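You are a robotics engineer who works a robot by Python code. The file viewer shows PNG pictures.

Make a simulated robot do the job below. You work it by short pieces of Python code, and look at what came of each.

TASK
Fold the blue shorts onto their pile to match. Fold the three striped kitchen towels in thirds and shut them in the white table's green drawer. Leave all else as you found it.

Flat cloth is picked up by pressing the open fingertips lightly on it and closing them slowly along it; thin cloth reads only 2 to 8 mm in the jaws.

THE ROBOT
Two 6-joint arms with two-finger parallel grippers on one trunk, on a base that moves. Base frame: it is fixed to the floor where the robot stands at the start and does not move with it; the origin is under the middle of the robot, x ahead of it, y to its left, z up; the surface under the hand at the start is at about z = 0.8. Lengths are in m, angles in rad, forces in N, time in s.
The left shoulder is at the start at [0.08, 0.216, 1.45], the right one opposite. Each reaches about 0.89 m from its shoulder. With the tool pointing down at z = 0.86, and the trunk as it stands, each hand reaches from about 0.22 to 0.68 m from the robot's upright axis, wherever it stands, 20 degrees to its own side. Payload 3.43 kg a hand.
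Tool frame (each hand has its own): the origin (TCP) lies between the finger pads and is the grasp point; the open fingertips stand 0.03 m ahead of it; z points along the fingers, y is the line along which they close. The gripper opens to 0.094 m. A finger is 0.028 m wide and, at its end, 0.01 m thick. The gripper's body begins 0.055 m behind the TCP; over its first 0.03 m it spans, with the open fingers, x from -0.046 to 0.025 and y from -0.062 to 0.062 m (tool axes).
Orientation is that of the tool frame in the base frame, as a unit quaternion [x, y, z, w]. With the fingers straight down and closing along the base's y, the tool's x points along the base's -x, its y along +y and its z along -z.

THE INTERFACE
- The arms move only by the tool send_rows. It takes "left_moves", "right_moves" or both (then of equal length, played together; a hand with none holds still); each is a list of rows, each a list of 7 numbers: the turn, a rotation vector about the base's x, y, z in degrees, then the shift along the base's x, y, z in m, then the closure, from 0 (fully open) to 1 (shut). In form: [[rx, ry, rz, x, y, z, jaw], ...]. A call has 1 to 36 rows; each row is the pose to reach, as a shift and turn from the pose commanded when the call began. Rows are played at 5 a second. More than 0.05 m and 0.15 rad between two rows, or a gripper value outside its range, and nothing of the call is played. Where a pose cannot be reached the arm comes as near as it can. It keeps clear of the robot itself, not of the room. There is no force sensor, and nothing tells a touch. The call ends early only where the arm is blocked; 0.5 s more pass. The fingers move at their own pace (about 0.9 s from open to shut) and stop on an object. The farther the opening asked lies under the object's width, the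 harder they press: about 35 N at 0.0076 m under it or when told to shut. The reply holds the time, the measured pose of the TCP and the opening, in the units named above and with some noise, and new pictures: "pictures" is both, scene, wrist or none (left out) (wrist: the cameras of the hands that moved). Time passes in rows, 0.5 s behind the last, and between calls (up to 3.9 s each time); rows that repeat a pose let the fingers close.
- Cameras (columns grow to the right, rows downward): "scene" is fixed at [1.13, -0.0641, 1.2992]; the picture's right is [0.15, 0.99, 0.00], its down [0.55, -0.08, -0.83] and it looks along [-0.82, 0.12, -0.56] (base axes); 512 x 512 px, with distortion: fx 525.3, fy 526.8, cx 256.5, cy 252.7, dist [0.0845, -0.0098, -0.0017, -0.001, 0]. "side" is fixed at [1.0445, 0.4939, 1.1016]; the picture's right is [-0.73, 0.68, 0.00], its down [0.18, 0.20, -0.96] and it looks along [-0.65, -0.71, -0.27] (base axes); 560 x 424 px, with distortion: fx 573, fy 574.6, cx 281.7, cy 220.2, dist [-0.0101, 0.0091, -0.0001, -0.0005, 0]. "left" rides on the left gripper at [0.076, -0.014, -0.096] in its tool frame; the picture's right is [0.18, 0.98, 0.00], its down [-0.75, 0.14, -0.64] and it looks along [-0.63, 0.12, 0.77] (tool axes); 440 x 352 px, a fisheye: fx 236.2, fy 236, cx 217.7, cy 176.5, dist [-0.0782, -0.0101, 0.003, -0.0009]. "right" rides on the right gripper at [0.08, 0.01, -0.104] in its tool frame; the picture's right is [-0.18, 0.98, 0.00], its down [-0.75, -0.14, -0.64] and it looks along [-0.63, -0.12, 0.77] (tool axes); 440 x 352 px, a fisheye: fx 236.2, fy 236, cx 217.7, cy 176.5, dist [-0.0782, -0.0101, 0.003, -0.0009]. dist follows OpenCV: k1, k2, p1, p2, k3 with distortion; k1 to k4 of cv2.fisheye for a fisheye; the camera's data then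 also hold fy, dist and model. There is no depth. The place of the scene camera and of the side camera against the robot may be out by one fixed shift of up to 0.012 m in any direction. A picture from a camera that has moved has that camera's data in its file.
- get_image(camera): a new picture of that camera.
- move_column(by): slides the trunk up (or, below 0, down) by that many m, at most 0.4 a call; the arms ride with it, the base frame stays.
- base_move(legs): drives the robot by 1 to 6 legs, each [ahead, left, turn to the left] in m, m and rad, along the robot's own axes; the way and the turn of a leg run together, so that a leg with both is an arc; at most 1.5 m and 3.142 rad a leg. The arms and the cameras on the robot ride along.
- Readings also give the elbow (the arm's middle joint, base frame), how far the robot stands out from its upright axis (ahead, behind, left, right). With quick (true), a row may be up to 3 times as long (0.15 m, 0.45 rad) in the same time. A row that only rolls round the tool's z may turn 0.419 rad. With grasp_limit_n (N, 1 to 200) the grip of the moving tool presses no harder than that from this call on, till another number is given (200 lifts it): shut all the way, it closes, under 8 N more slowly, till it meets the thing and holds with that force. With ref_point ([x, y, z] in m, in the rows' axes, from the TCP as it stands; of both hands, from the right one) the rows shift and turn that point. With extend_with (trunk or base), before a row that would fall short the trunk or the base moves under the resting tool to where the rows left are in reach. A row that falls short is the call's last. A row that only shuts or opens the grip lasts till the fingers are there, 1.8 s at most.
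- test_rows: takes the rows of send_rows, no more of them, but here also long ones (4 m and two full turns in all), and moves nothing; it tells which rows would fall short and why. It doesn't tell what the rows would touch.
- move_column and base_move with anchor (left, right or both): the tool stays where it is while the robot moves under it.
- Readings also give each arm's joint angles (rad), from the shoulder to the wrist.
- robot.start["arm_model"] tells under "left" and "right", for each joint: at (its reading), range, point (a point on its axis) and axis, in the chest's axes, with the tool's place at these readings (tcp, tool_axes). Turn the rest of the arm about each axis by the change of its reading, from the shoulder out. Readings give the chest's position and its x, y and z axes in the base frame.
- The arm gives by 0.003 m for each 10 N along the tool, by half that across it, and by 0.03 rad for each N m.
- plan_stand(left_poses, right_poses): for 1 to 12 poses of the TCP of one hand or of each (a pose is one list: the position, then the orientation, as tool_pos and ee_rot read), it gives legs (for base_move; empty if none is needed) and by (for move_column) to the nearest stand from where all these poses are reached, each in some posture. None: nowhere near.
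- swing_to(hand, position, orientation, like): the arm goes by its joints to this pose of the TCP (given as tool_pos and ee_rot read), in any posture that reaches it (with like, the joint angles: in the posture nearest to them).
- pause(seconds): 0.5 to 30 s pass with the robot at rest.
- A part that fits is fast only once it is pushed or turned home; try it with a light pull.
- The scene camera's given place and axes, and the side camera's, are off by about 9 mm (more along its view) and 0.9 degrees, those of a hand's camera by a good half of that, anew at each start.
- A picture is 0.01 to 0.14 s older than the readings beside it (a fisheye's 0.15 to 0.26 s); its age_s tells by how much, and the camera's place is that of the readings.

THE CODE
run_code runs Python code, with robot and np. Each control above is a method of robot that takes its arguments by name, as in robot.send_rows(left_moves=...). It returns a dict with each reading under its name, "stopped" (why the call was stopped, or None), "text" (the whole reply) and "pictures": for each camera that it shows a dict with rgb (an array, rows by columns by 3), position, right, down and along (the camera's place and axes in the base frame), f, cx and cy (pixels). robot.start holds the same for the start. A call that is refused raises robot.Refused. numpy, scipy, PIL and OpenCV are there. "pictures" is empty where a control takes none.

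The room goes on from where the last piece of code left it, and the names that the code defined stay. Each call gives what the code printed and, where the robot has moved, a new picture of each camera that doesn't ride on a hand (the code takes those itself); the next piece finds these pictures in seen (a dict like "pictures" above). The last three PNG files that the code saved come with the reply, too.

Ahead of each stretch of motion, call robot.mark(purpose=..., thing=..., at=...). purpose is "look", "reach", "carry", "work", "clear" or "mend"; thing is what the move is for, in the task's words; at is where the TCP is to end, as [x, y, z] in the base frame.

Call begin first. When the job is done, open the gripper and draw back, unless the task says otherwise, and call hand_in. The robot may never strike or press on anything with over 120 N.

Request:
begin()

```text
The code runs in /workdir/runs/start0.
clock: 0.0
left_tool_pos: [0.5161, 0.3087, 1.0034]
left_ee_rot: [0.0, 1.0, 0.0, 0.0]
left_width: 0.0939
left_joint angles: [0.211, 0.295, 0.0, 1.695, 0.0, -1.99, -0.209]
left_elbow: [0.2169, 0.245, 1.113]
right_tool_pos: [0.5963, -0.2212, 0.9743]
right_ee_rot: [0.001, 1.0, 0.001, 0.0]
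right_width: 0.0939
right_joint angles: [0.012, 0.473, 0.0, 1.326, 0.002, -1.798, -0.01]
right_elbow: [0.278, -0.218, 1.144]
trunk travel left (down, up): [-0.781, 0.059]
robot x, y, heading: [-0.0028, -0.0005, 0.002]
stands out: [0.64, 0.33, 0.37, 0.3]
chest position: [0.0004, -0.0, 1.4493]
chest axes: [[1.0, 0.0, -0.0003], [0.0, 1.0, 0.0], [0.0003, 0.0, 1.0]]
at 0 s; pictures: scene, side
```

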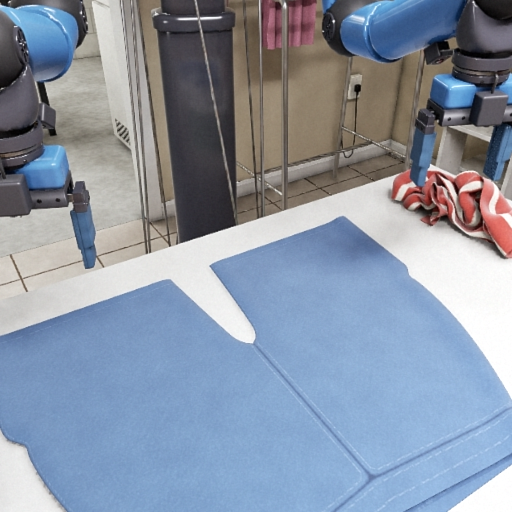

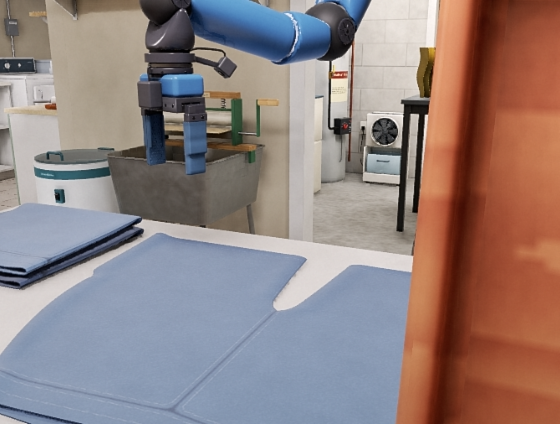

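```python
import os, json
from PIL import Image
print(os.getcwd(), os.listdir('.'))
print(robot.start.keys())
for k,v in robot.start.items():
    if k not in('pictures',): print(k, v)
print([m for m in dir(robot) if not m.startswith('_')])
P={}
for c in ['left','right','scene','side']:
    r=robot.get_image(camera=c)
    p=r['pictures'][c]; P[c]=p
    print(c,{k:v for k,v in p.items() if k!='rgb'})
    if c in('left','right'):
        Image.fromarray(p['rgb']).resize((1320,1056),Image.LANCZOS).save(f'{c}0.png')
```

```text
/workdir/runs/start0 ['now.json', '.link', '.new', '.mark', '.shown', 'printed.txt', 'pics']
dict_keys(['stopped', 'text', 'clock', 'left_tool_pos', 'left_ee_rot', 'left_width', 'left_joint angles', 'left_elbow', 'right_tool_pos', 'right_ee_rot', 'right_width', 'right_joint angles', 'right_elbow', 'trunk travel left (down, up)', 'robot x, y, heading', 'stands out', 'chest position', 'chest axes', 'pictures', 'arm_model'])
stopped None
text clock: 0.0
left_tool_pos: [0.5161, 0.3087, 1.0034]
left_ee_rot: [0.0, 1.0, 0.0, 0.0]
left_width: 0.0939
left_joint angles: [0.211, 0.295, 0.0, 1.695, 0.0, -1.99, -0.209]
left_elbow: [0.2169, 0.245, 1.113]
right_tool_pos: [0.5963, -0.2212, 0.9743]
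right_ee_rot: [0.001, 1.0, 0.001, 0.0]
right_width: 0.0939
right_joint angles: [0.012, 0.473, 0.0, 1.326, 0.002, -1.798, -0.01]
right_elbow: [0.278, -0.218, 1.144]
trunk travel left (down, up): [-0.781, 0.059]
robot x, y, heading: [-0.0028, -0.0005, 0.002]
stands out: [0.64, 0.33, 0.37, 0.3]
chest position: [0.0004, -0.0, 1.4493]
chest axes: [[1.0, 0.0, -0.0003], [0.0, 1.0, 0.0], [0.0003, 0.0, 1.0]]
clock 0.0
left_tool_pos [0.5161, 0.3087, 1.0034]
left_ee_rot [0.0, 1.0, 0.0, 0.0]
left_width 0.0939
left_joint angles [0.211, 0.295, 0.0, 1.695, 0.0, -1.99, -0.209]
left_elbow [0.2169, 0.245, 1.113]
right_tool_pos [0.5963, -0.2212, 0.9743]
right_ee_rot [0.001, 1.0, 0.001, 0.0]
right_width 0.0939
right_joint angles [0.012, 0.473, 0.0, 1.326, 0.002, -1.798, -0.01]
right_elbow [0.278, -0.218, 1.144]
trunk travel left (down, up) [-0.781, 0.059]
robot x, y, heading [-0.0028, -0.0005, 0.002]
stands out [0.64, 0.33, 0.37, 0.3]
chest position [0.0004, -0.0, 1.4493]
chest axes [[1.0, 0.0, -0.0003], [0.0, 1.0, 0.0], [0.0003, 0.0, 1.0]]
arm_model {'left': {'at': [0.21031, 0.29426, 0.0, 1.69541, 0.00017, -1.98985, -0.21031], 'range': [[-1.8675, 1.8675], [-1.15192, 2.16421], [0.0, 0.0], [0.03491, 2.56563], [-2.86234, 2.86234], [-2.00713, 2.00713], [-3.00197, 3.00197]], 'point': [[0.0796, 0.2156, 0.1021], [0.0796, 0.2156, 0.0002], [0.1105, 0.2222, -0.1038], [0.2172, 0.245, -0.3359], [0.3227, 0.2675, -0.3283], [0.5156, 0.3087, -0.2404], [0.5156, 0.3087, -0.3104]], 'axis': [[-0.0003, 0.0, 1.0], [0.2088, -0.978, 0.0], [0.0, 0.0, 0.0], [0.2088, -0.978, 0.0], [-0.8933, -0.1907, -0.407], [0.2087, -0.978, 0.0002], [-0.0002, 0.0001, 1.0]], 'slides': [False, False, False, False, False, False, False], 'tcp': [0.5156, 0.3086, -0.4454], 'tool_axes': [[-1.0, 0.0, -0.0002], [0.0, 1.0, -0.0001], [0.0002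, -0.0001, -1.0]]}, 'right': {'at': [0.01152, 0.47333, 0.0, 1.32575, 0.00157, -1.79821, -0.00995], 'range': [[-1.8675, 1.8675], [-1.15192, 2.16421], [0.0, 0.0], [0.03491, 2.56563], [-2.86234, 2.86234], [-2.00713, 2.00713], [-3.00197, 3.00197]], 'point': [[0.0796, -0.2157, 0.1021], [0.0796, -0.2157, 0.0002], [0.1292, -0.2162, -0.0965], [0.2779, -0.2179, -0.3054], [0.3852, -0.2191, -0.3184], [0.5955, -0.2216, -0.2695], [0.5956, -0.2214, -0.3395]], 'axis': [[0.0003, 0.0, -1.0], [-0.0114, -0.9999, 0.0], [0.0, 0.0, 0.0], [-0.0114, -0.9999, 0.0], [0.9739, -0.0111, 0.2266], [-0.0111, -0.9999, -0.0016], [0.0011, 0.0016, -1.0]], 'slides': [False, False, False, False, False, False, False], 'tcp': [0.5958, -0.2212, -0.4745], 'tool_axes': [[-1.0, 0.0012, -0.0011], [0.0012, 1.0, 0.0016], [0.0011, 0.0016, -1.0]]}}
['Refused', 'start']
left {'position': array([0.4407, 0.2955, 1.0995]), 'right': array([-0.1845,  0.9828,  0.0016]), 'down': array([0.7542, 0.1406, 0.6415]), 'along': array([ 0.6302,  0.1195, -0.7671]), 'f': 236.2, 'cx': 217.7, 'cy': 176.5, 'fy': 236.0, 'dist': array([-0.0782, -0.0101,  0.003 , -0.0009]), 'model': 'fisheye', 'age_s': 0.2}
right {'position': array([ 0.5153, -0.2109,  1.0778]), 'right': array([0.1847, 0.9828, 0.0015]), 'down': array([ 0.7548, -0.1428,  0.6402]), 'along': array([ 0.6294, -0.117 , -0.7683]), 'f': 236.2, 'cx': 217.7, 'cy': 176.5, 'fy': 236.0, 'dist': array([-0.0782, -0.0101,  0.003 , -0.0009]), 'model': 'fisheye', 'age_s': 0.227}
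scene {'position': array([ 1.13  , -0.0641,  1.2992]), 'right': array([0.1485, 0.9889, 0.    ]), 'down': array([ 0.5523, -0.0829, -0.8295]), 'along': array([-0.8203,  0.1232, -0.5585]), 'f': 525.3, 'cx': 256.5, 'cy': 252.7, 'fy': 526.8, 'dist': array([ 0.0845, -0.0098, -0.0017, -0.001 ,  0.    ]), 'model': 'radial', 'age_s': 0.022}
side {'position': array([1.0445, 0.4939, 1.1016]), 'right': array([-0.7331,  0.6801,  0.    ]), 'down': array([ 0.1832,  0.1975, -0.963 ]), 'along': array([-0.6549, -0.706 , -0.2694]), 'f': 573.0, 'cx': 281.7, 'cy': 220.2, 'fy': 574.6, 'dist': array([-0.0101,  0.0091, -0.0001, -0.0005,  0.    ]), 'model': 'radial', 'age_s': 0.033}
at 0 s; pictures: left0.png, right0.png
```

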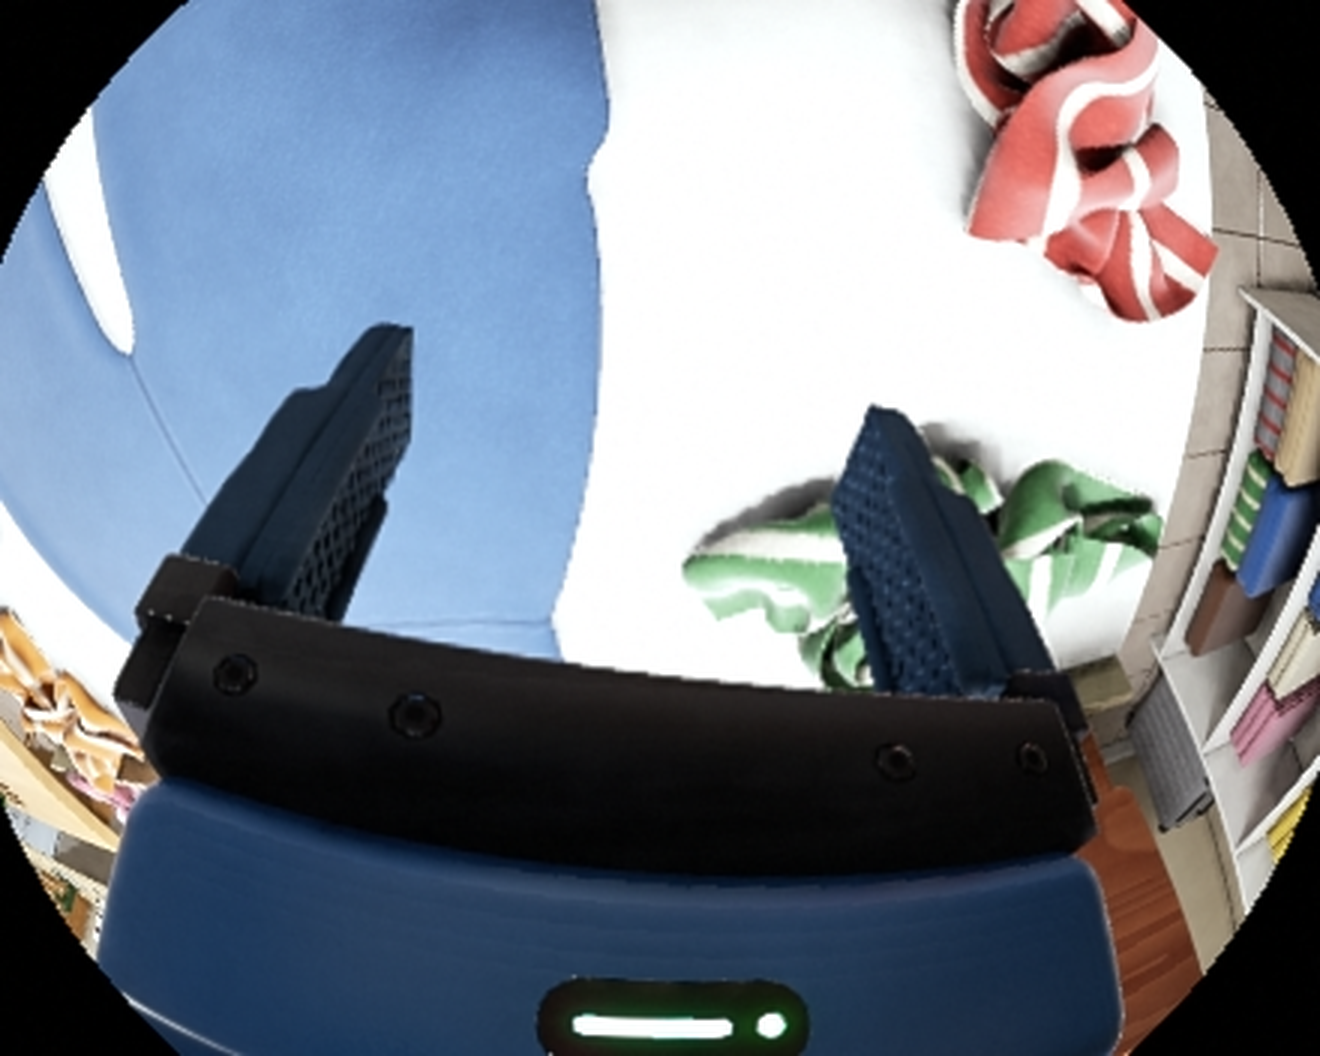

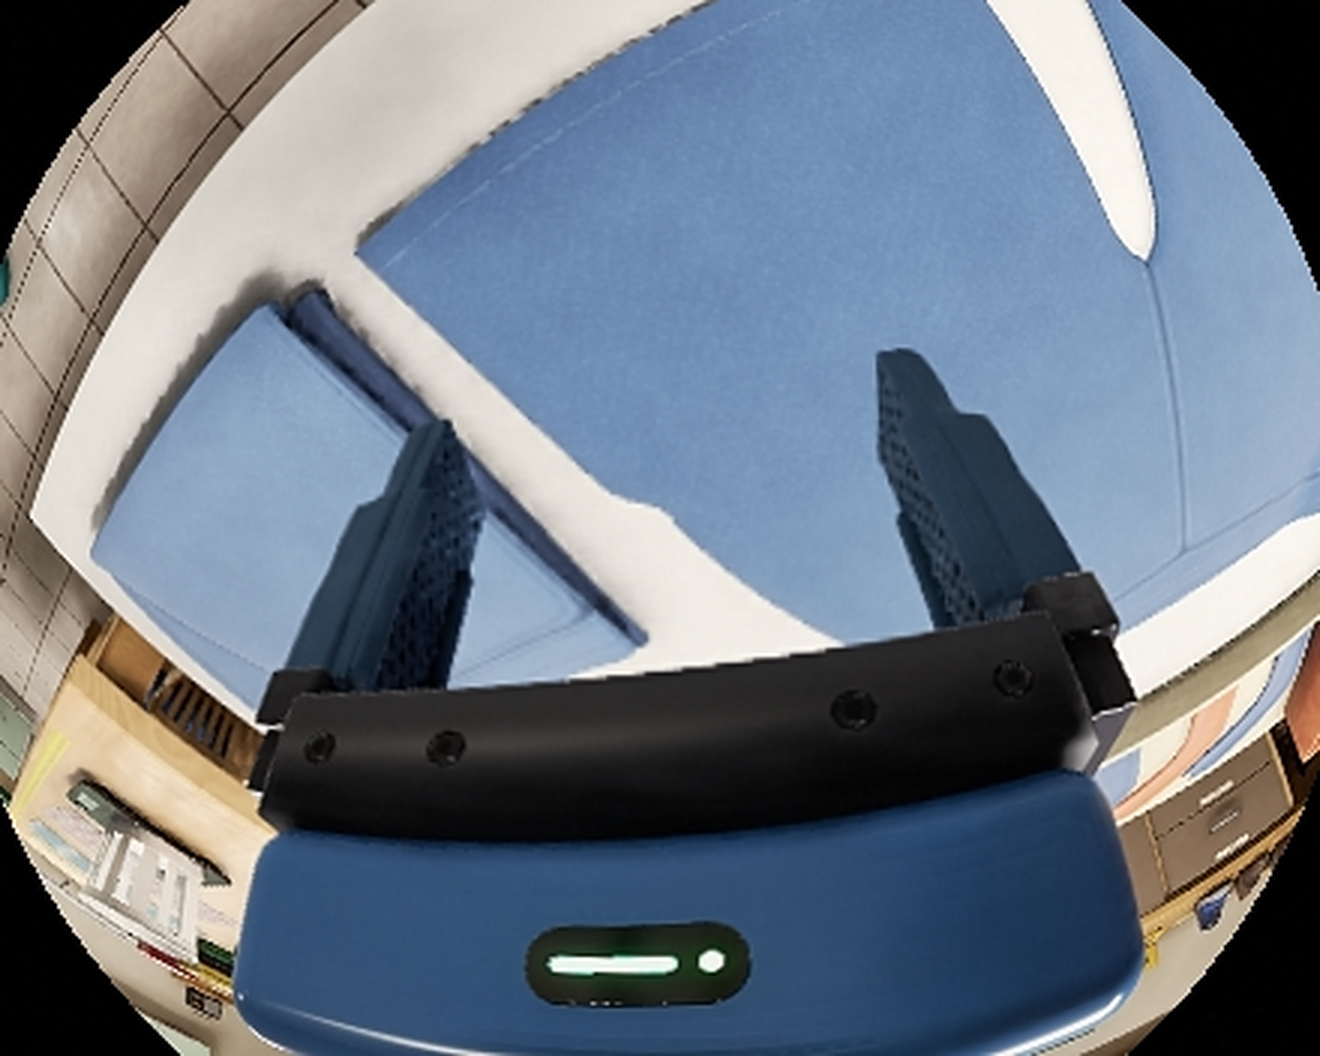

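```python
import cv2
from PIL import ImageDraw
from scipy.spatial.transform import Rotation as Rot, Slerp
np.set_printoptions(precision=4,suppress=True,linewidth=160)
def proj(p,X):
    X=np.asarray(X,float); sh=X.shape[:-1]; X=X.reshape(-1,3)-p['position']
    x=X@p['right']; y=X@p['down']; z=X@p['along']; d=p['dist']
    if p['model']=='fisheye':
        r=np.hypot(x,y)+1e-12; th=np.arctan2(r,z)
        td=th*(1+d[0]*th**2+d[1]*th**4+d[2]*th**6+d[3]*th**8)
        u=p['f']*td*x/r+p['cx']; v=p['fy']*td*y/r+p['cy']; bad=th>1.35
    else:
        bad=z<0.02; z=np.where(bad,1,z); a=x/z;b=y/z;r2=a*a+b*b
        k=1+d[0]*r2+d[1]*r2**2+d[4]*r2**3
        u=p['f']*(a*k+2*d[2]*a*b+d[3]*(r2+2*a*a))+p['cx']; v=p['fy']*(b*k+d[2]*(r2+2*b*b)+2*d[3]*a*b)+p['cy']; bad|=r2>1.2
    u=np.where(bad,-1e4,u); v=np.where(bad,-1e4,v)
    return np.stack([u,v],-1).reshape(sh+(2,))
def ray(p,u,v):
    K=np.array([[p['f'],0,p['cx']],[0,p['fy'],p['cy']],[0,0,1.]]); d=np.array(p['dist'],float)
    if p['model']=='fisheye':
        a=(u-p['cx'])/p['f']; b=(v-p['cy'])/p['fy']; td=np.hypot(a,b)+1e-12; th=td
        for _ in range(30):
            f=th*(1+d[0]*th**2+d[1]*th**4+d[2]*th**6+d[3]*th**8)-td
            th-=f/(1+3*d[0]*th**2+5*d[1]*th**4+7*d[2]*th**6+9*d[3]*th**8)
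        w=np.array([np.sin(th)*a/td,np.sin(th)*b/td,np.cos(th)])
    else:
        a,b=cv2.undistortPoints(np.array([[[u,v]]],float),K,d)[0,0]; w=np.array([a,b,1])
    r=w[0]*p['right']+w[1]*p['down']+w[2]*p['along']; return r/np.linalg.norm(r)
def onz(p,u,v,z=0.8):
    r=ray(p,u,v); return p['position']+r*(z-p['position'][2])/r[2]
def tri(*obs):
    A=np.zeros((3,3));b=np.zeros(3);L=[]
    for p,u,v in obs:
        r=ray(p,u,v);M=np.eye(3)-np.outer(r,r);A+=M;b+=M@p['position'];L.append((M,p['position']))
    X=np.linalg.solve(A,b); return X,[round(float(np.linalg.norm(M@(X-o))),4) for M,o in L]
def ortho(p,xr=(0.2,1.1),yr=(-0.8,0.8),z=0.8,s=800,grid=0.1):
    # picture: up=+x, left=+y
    H=int((xr[1]-xr[0])*s);W=int((yr[1]-yr[0])*s)
    xs=xr[1]-(np.arange(H)+.5)/s; ys=yr[1]-(np.arange(W)+.5)/s
    X=np.stack([np.repeat(xs[:,None],W,1),np.repeat(ys[None],H,0),np.full((H,W),z)],-1)
    uv=proj(p,X).astype(np.float32)
    im=cv2.remap(np.ascontiguousarray(p['rgb']),uv[...,0],uv[...,1],cv2.INTER_CUBIC)
    im=Image.fromarray(im)
    if grid:
        d=ImageDraw.Draw(im,'RGBA')
        for x in np.arange(np.ceil(xr[0]/grid-1e-6)*grid,xr[1]+1e-6,grid):
            v=(xr[1]-x)*s; d.line([(0,v),(W,v)],fill=(255,255,0,110)); d.text((2,v+1),f'{x:.2f}',fill=(255,0,255,255))
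        for y in np.arange(np.ceil(yr[0]/grid-1e-6)*grid,yr[1]+1e-6,grid):
            u=(yr[1]-y)*s; d.line([(u,0),(u,H)],fill=(255,255,0,110)); d.text((u+2,2),f'{y:.2f}',fill=(255,0,255,255))
    return im
def big(p,name,k=2,box=None):
    im=Image.fromarray(p['rgb'])
    if box: im=im.crop(box)
    im.resize((im.width*k,im.height*k),Image.LANCZOS).save(name)
def stack(ims,name,h=False):
    if h:
        o=Image.new('RGB',(sum(i.width for i in ims),max(i.height for i in ims)));a=0
        for i in ims:o.paste(i,(a,0));a+=i.width
    else:
        o=Image.new('RGB',(max(i.width for i in ims),sum(i.height for i in ims)));a=0
        for i in ims:o.paste(i,(0,a));a+=i.height
    o.save(name)
P0=dict(P)
stack([ortho(P['scene'],(0.2,1.1),(-0.9,0.9),s=700),ortho(P['side'],(0.2,1.1),(-0.9,0.9),s=700)],'o1.png')
stack([ortho(P['left'],(0.2,1.1),(-0.9,0.9),s=700),ortho(P['right'],(0.2,1.1),(-0.9,0.9),s=700)],'o2.png')
big(P['side'],'side.png',3)
```

```text
at 0 s; pictures: o1.png, o2.png, side.png
```

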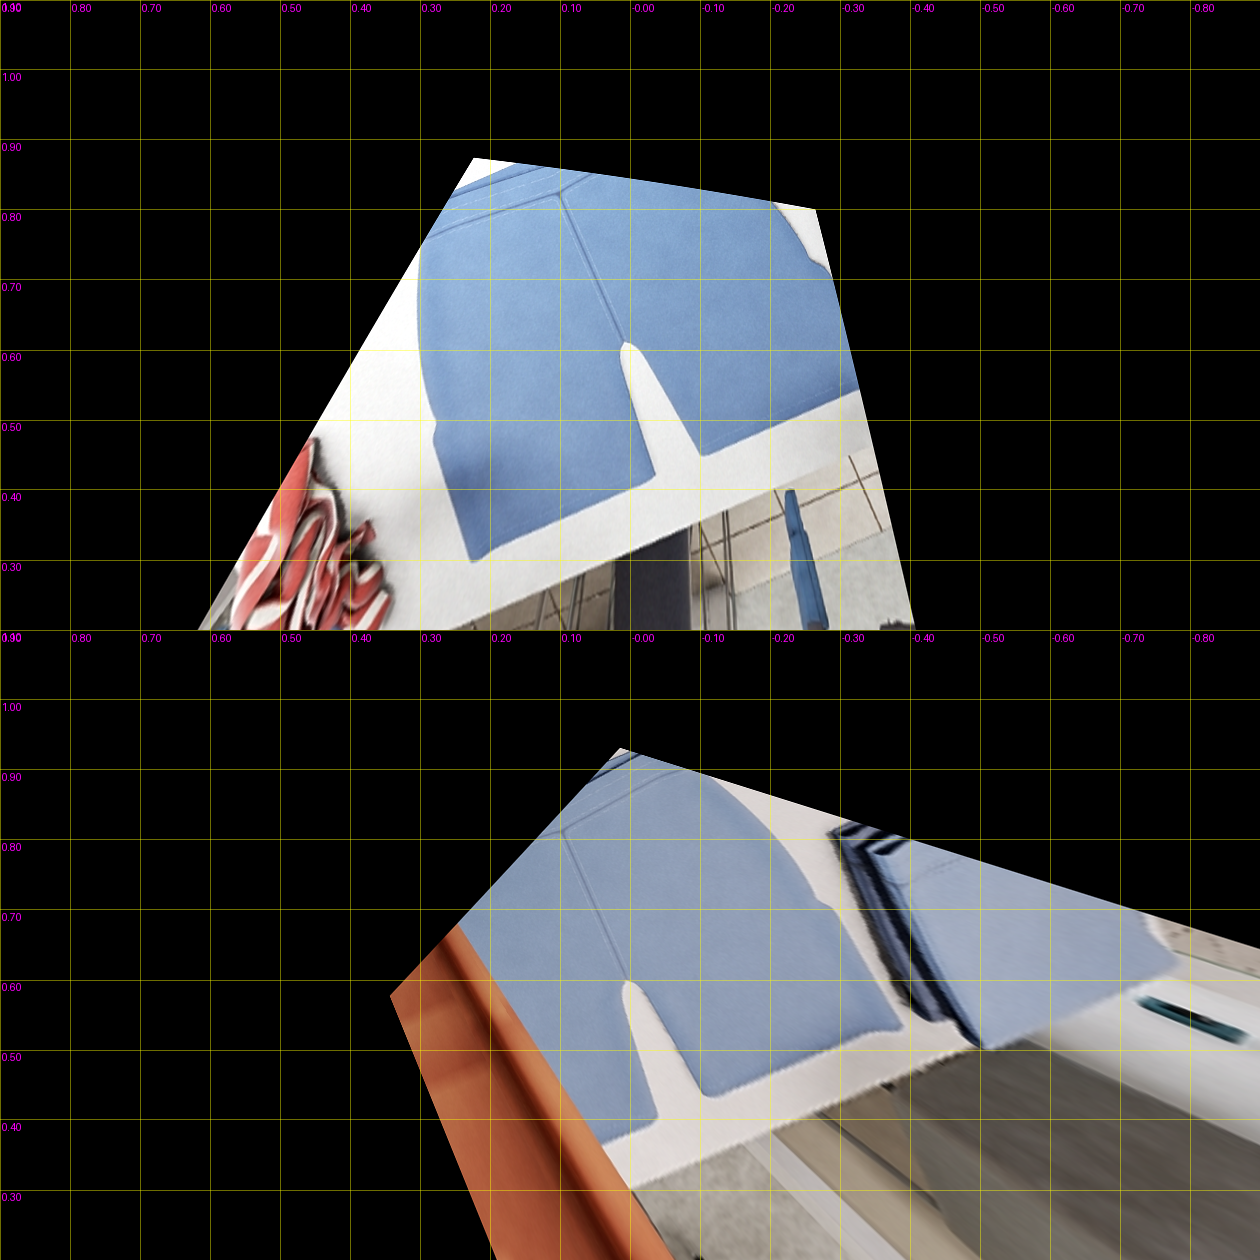

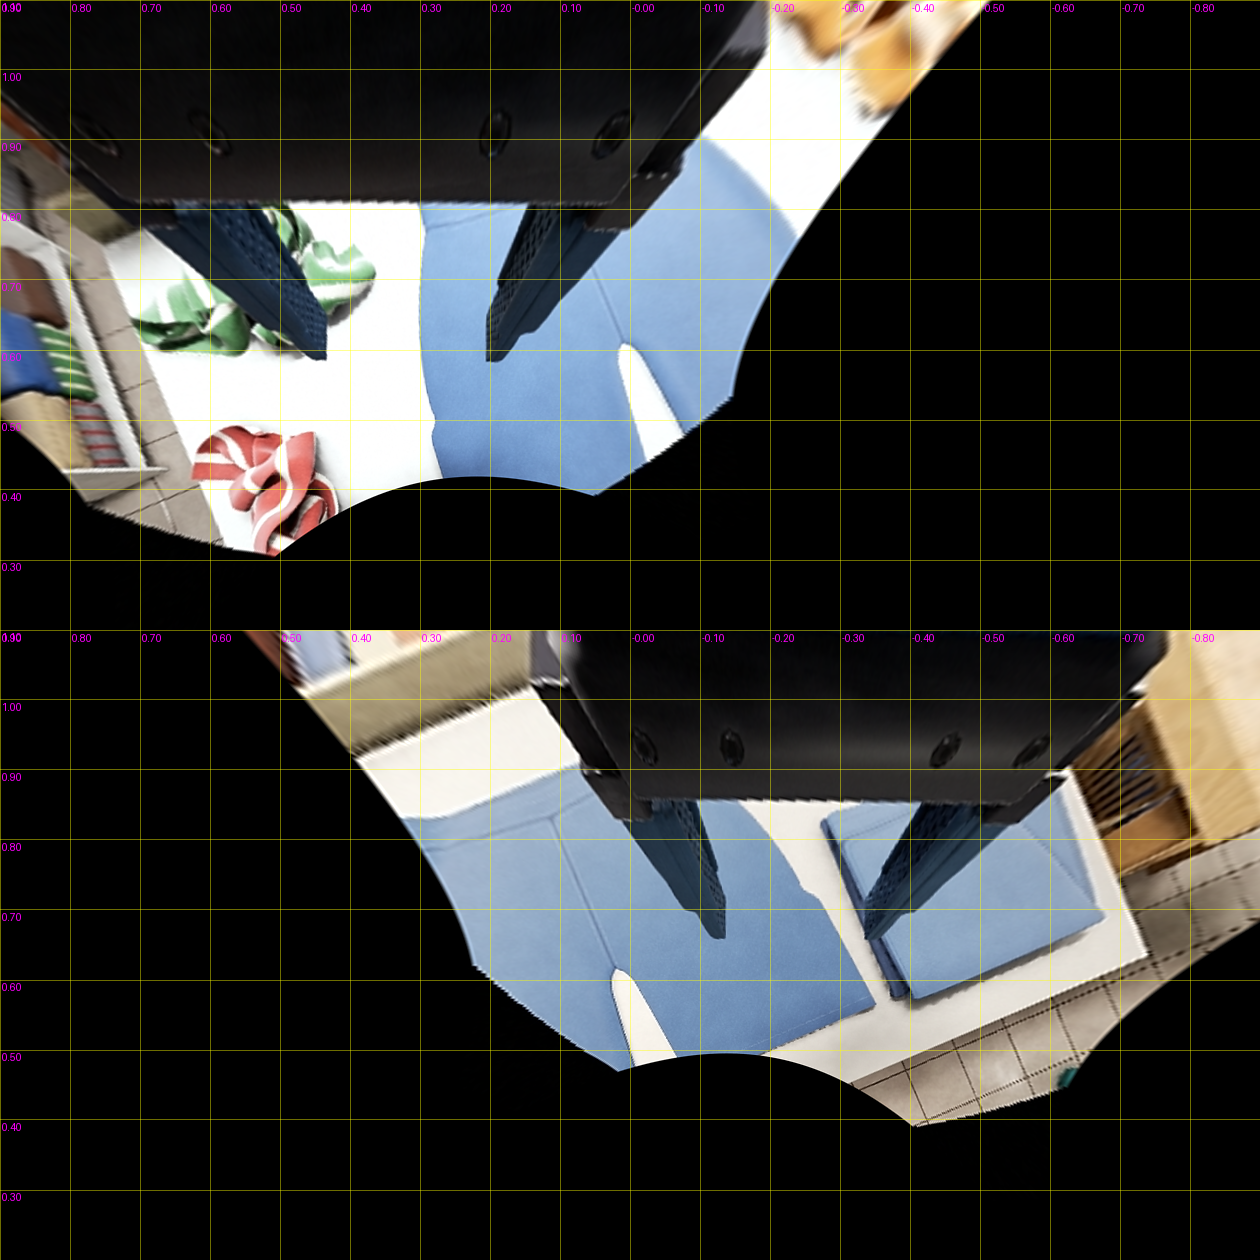

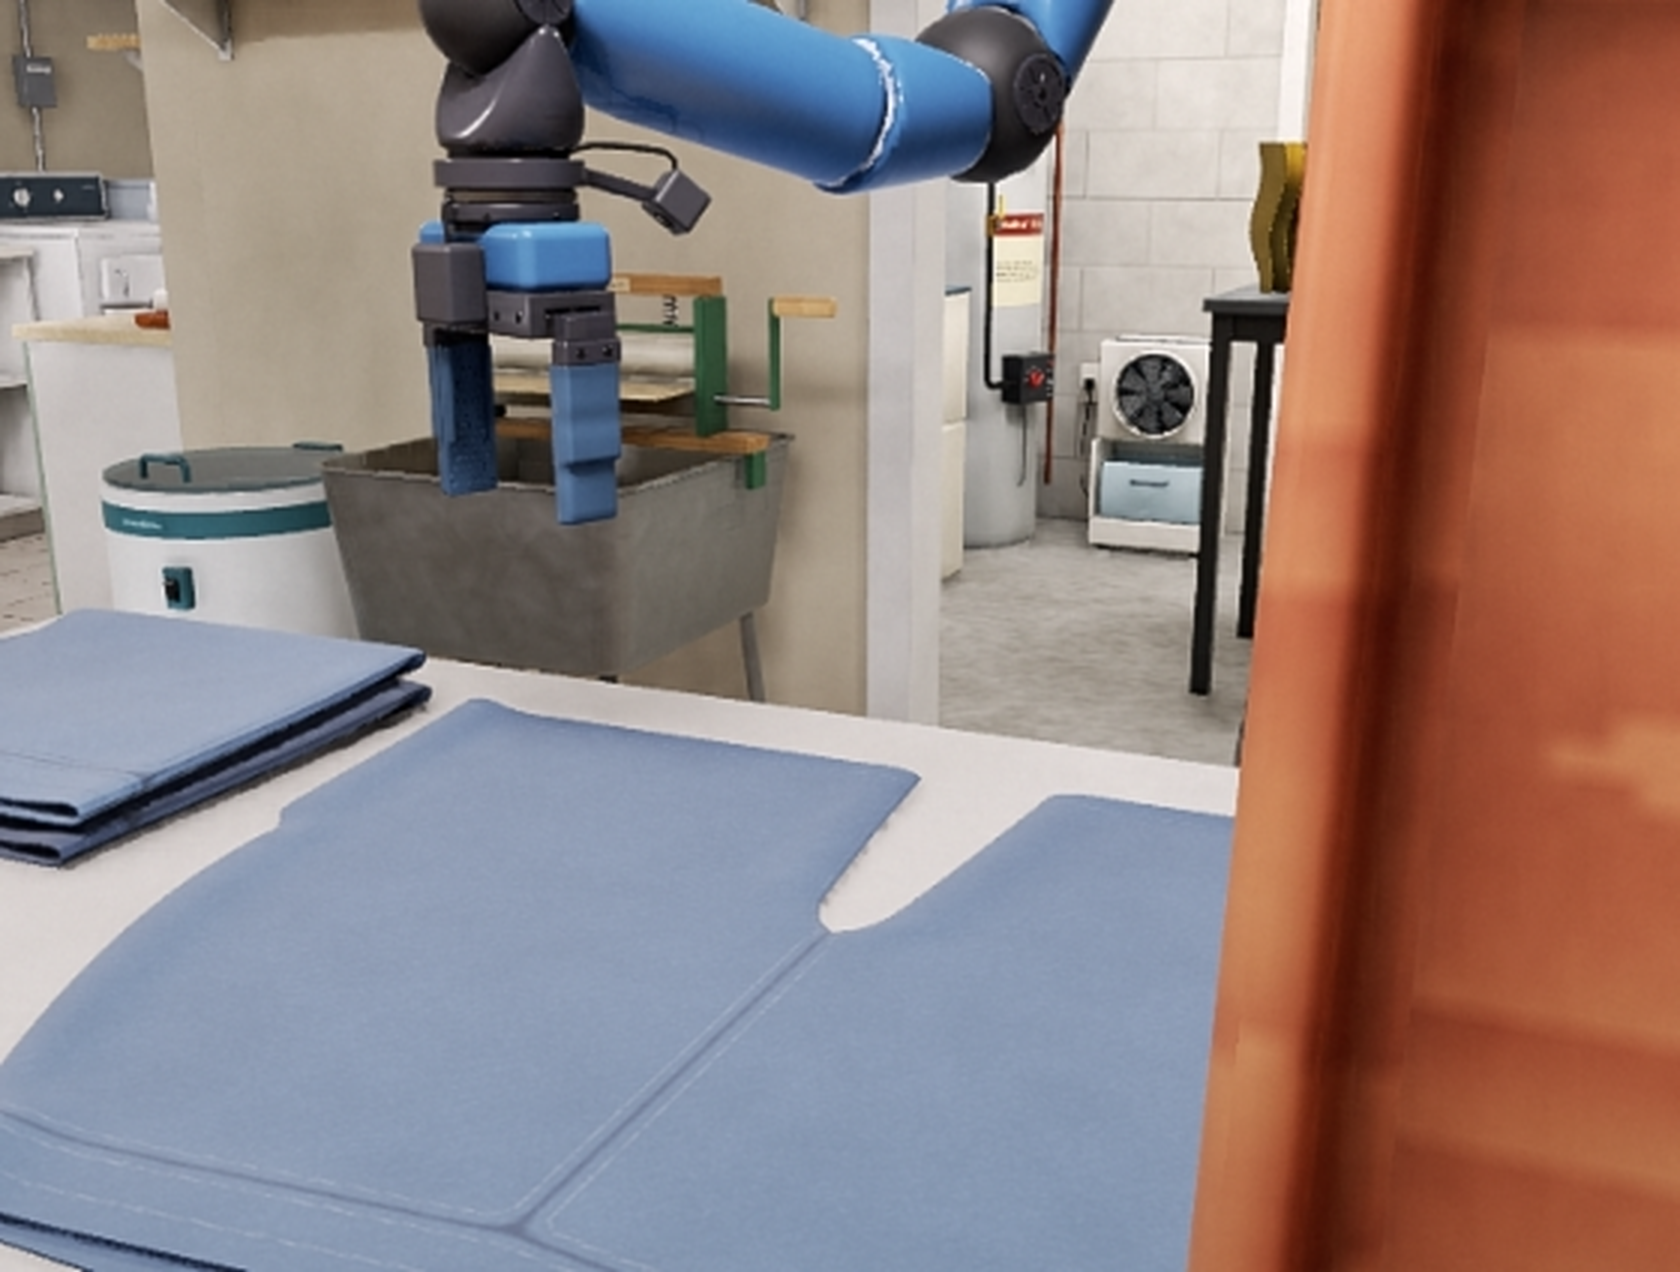

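```python
import time
def avg(c,n=6):
    ims=[]
    for i in range(n):
        r=robot.get_image(camera=c); p=r['pictures'][c]; ims.append(p['rgb'].astype(float))
    p=dict(p); p['rgb']=np.clip(np.mean(ims,0),0,255).astype(np.uint8); return p
for c in ['scene','side','right','left']: P[c]=avg(c)
P0=dict(P)
big(P['scene'],'scene.png',3)
big(P['side'],'side.png',8,(0,180,180,310))
big(P['right'],'r.png',6,(0,70,240,270))
print(robot.get_image(camera='scene')['text'])
```

```text
taken
at 0 s; pictures: scene.png, side.png, r.png
```

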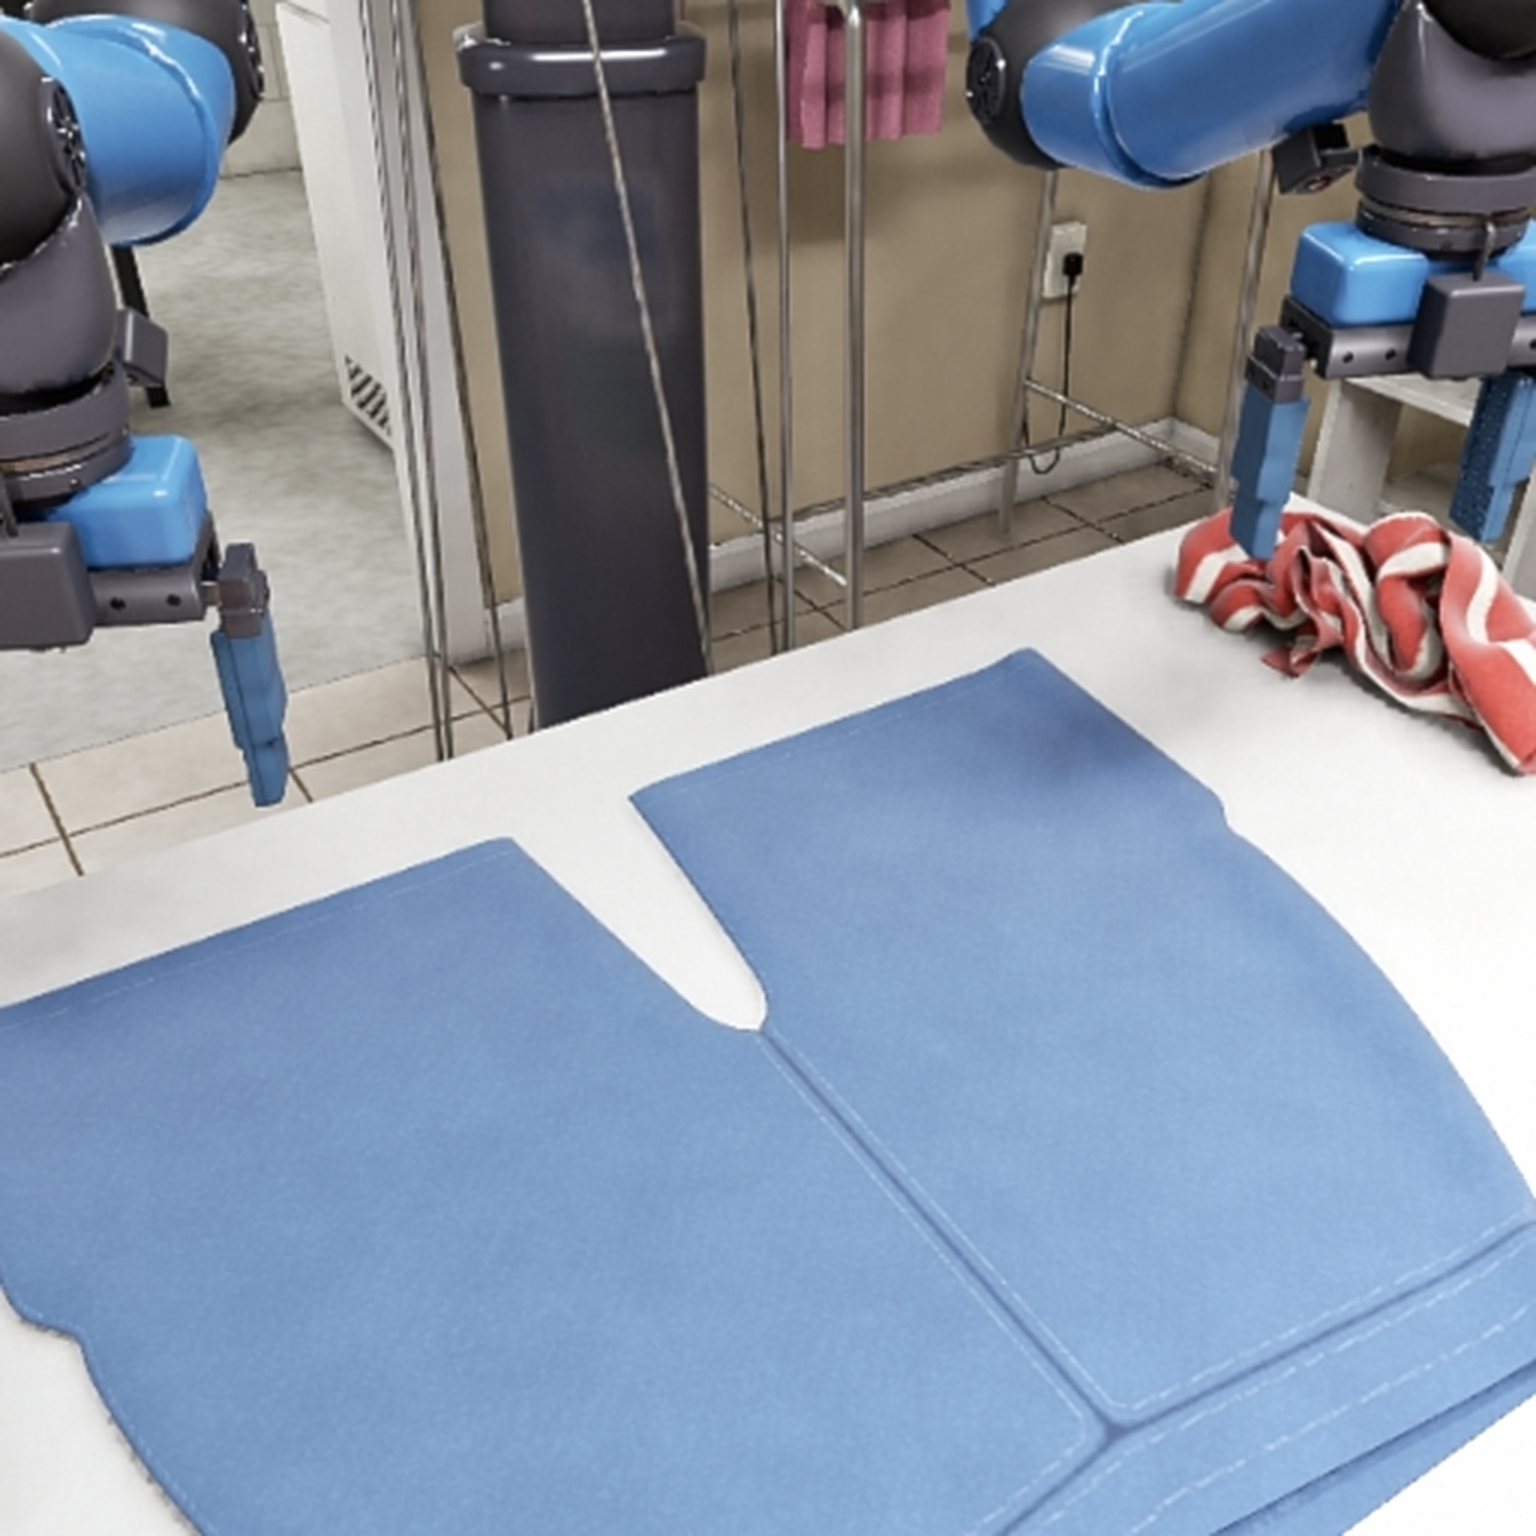

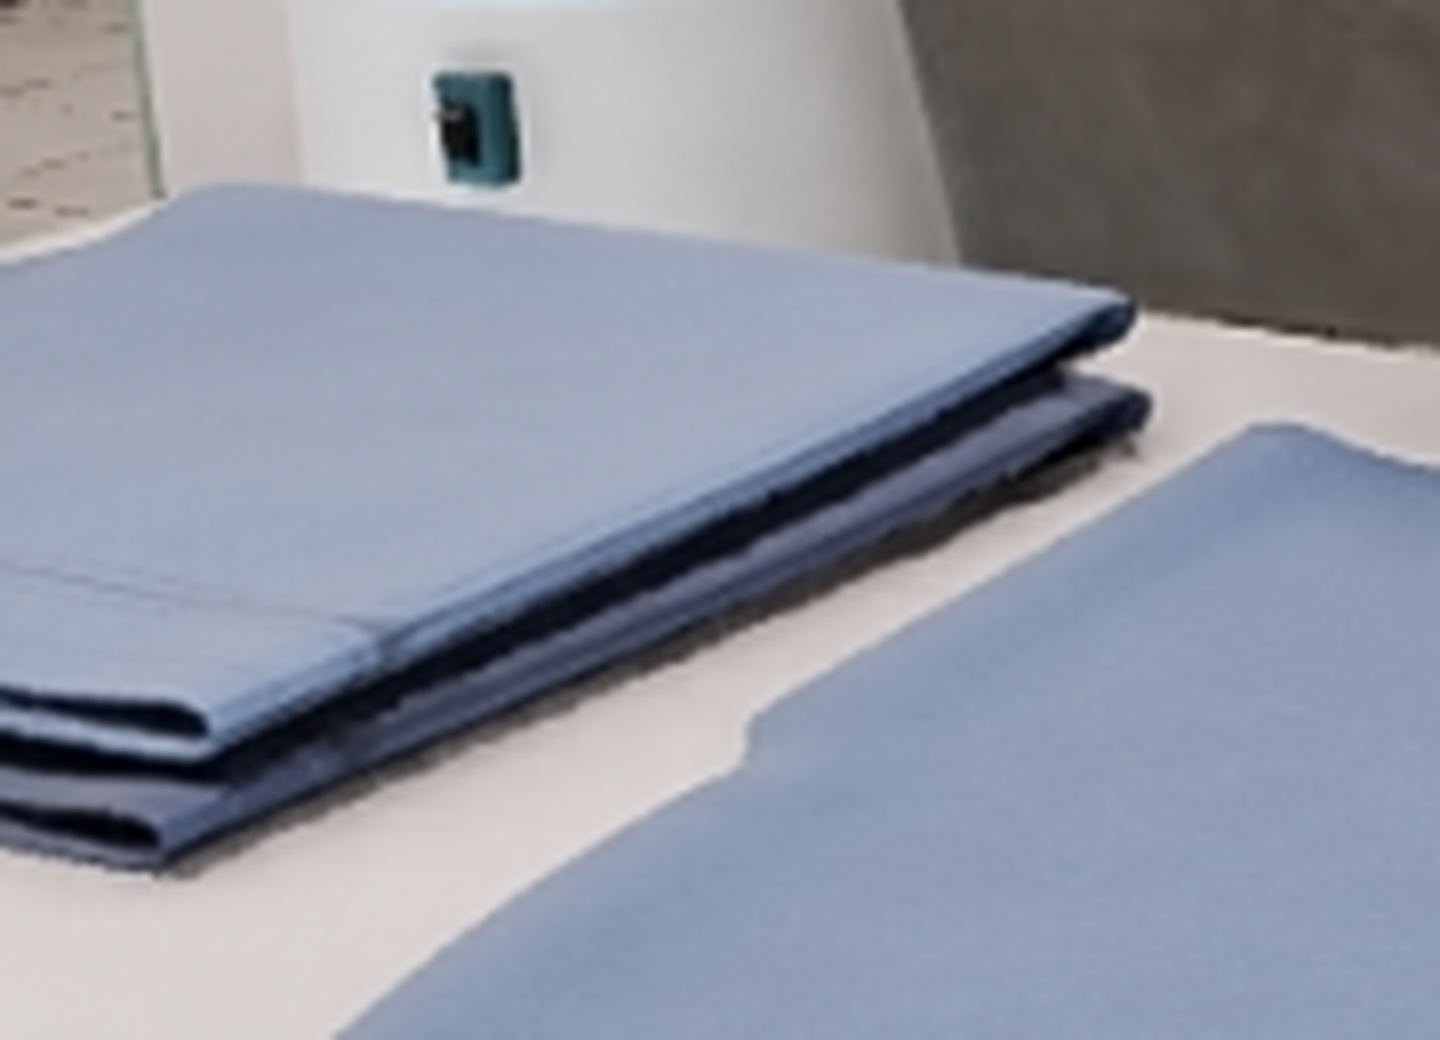

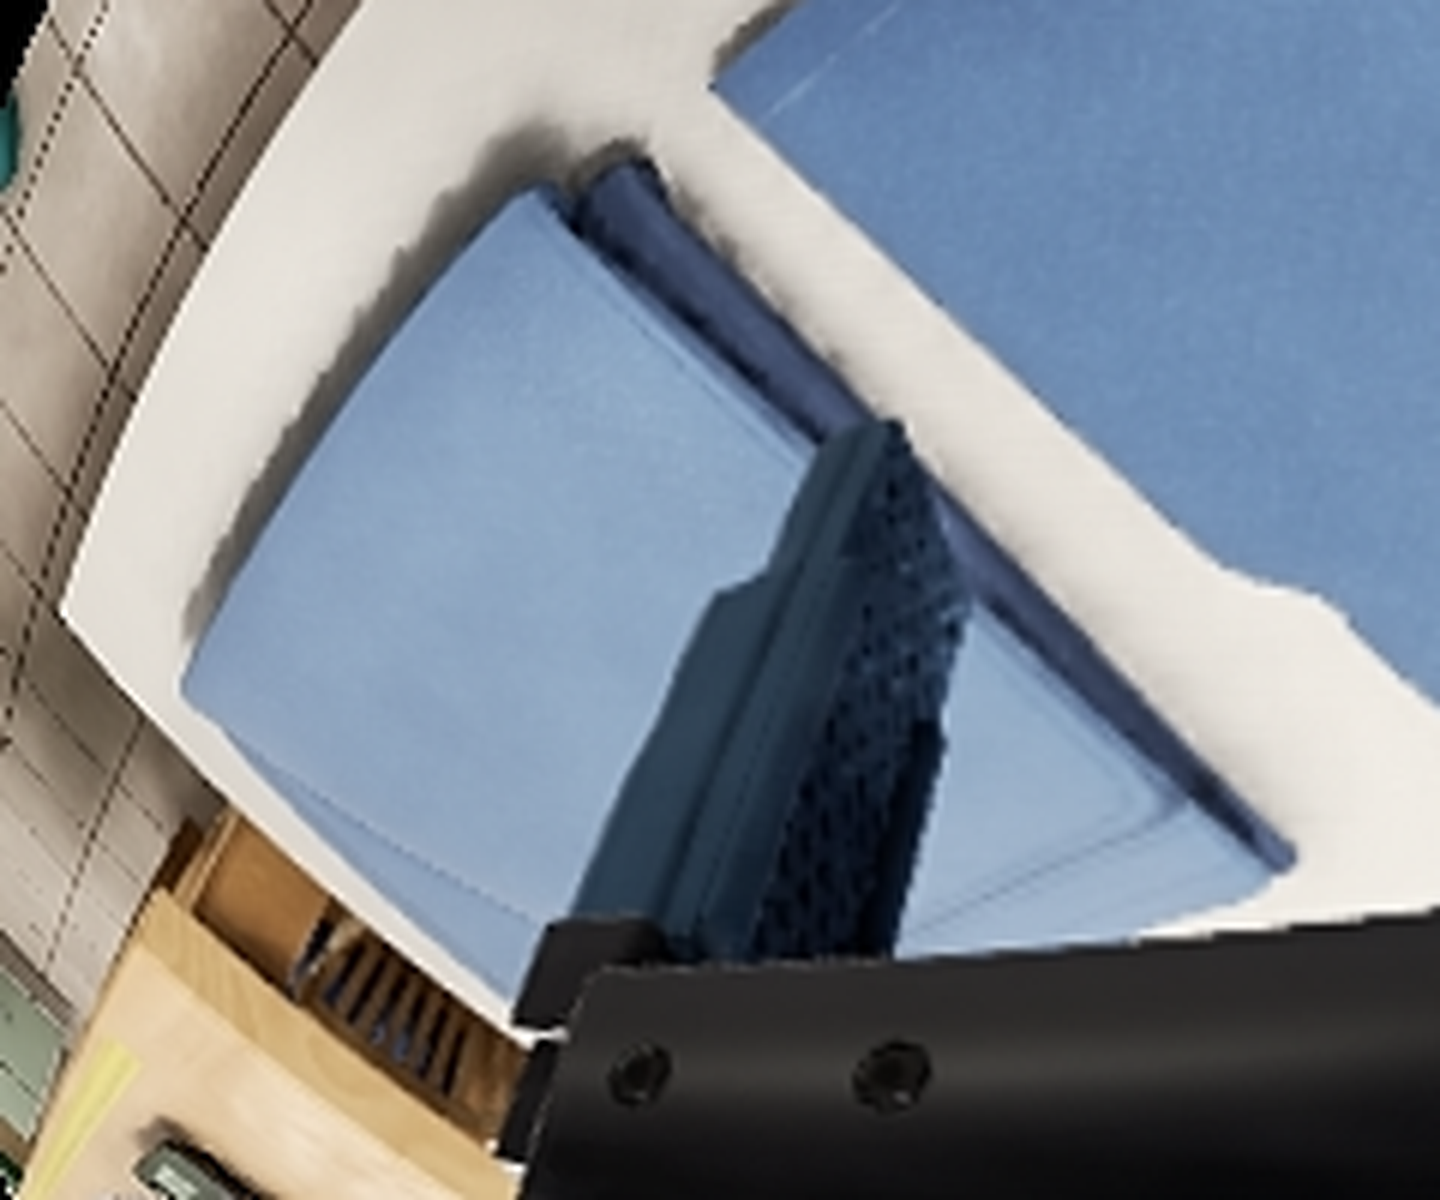

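```python
def d3(U,V,k=3): return ((U+.5)/k-.5,(V+.5)/k-.5)
F={'crotch':{'scene':(761,1030),'side':(831,933),'right':(1146,262),'left':(130,354)},
'Lin':{'scene':(629,797),'side':(1052,796)},
'Rin':{'scene':(511,838),'side':(919,774)},
'Rout':{'side':(474,700),'right':(357,254)},
'V':{'scene':(1110,1433),'side':(522,1230),'right':(1186,551)},
'Rn':{'scene':(80,1337),'side':(279,826),'right':(665,512)},
'Ln':{'scene':(1226,825),'left':(588,178)}}
for k,o in F.items():
    print(k,*tri(*[(P[c],*d3(*uv)) for c,uv in o.items()]))
def finger_pts(pos,q,w):
    R=Rot.from_quat(q); L=[]
    for s in(1,-1):
        for x in(-.014,.014):
            for y in (w/2,w/2+.01):
                L.append(np.array(pos)+R.apply([x,s*y,0.03]))
    return np.array(L)
def overlay(p,pts,k=6,box=None):
    im=Image.fromarray(p['rgb'])
    if box is None: box=(0,0,im.width,im.height)
    im=im.crop(box); im=im.resize((im.width*k,im.height*k),Image.LANCZOS); d=ImageDraw.Draw(im)
    for u,v in proj(p,pts):
        U=(u-box[0]+.5)*k;V=(v-box[1]+.5)*k; d.ellipse([U-2,V-2,U+2,V+2],fill=(255,0,0))
    return im
s=robot.start
fl=finger_pts(s['left_tool_pos'],s['left_ee_rot'],.094); fr=finger_pts(s['right_tool_pos'],s['right_ee_rot'],.094)
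stack([overlay(P['scene'],fr,8,(60,220,120,290)),overlay(P['scene'],fl,8,(400,140,512,210))],'a.png',True)
overlay(P['side'],fr,10,(130,120,220,190)).save('b.png')
stack([overlay(P['left'],fl,5,(100,90,340,180)),overlay(P['right'],fr,5,(100,90,340,180))],'c.png')
```

```text
crotch [0.6109 0.0127 0.8038] [0.005, 0.0035, 0.005, 0.0033]
Lin [ 0.4151 -0.035   0.7998] [0.0039, 0.0039]
Rin [ 0.4458 -0.0994  0.802 ] [0.0042, 0.0042]
Rout [ 0.5621 -0.341   0.8164] [0.0015, 0.0015]
V [0.8204 0.1041 0.8056] [0.0073, 0.0061, 0.0041]
Rn [ 0.7277 -0.2491  0.8056] [0.0074, 0.0055, 0.0042]
Ln [0.4993 0.2766 0.8028] [0.0028, 0.0028]
at 0 s; pictures: a.png, b.png, c.png
```

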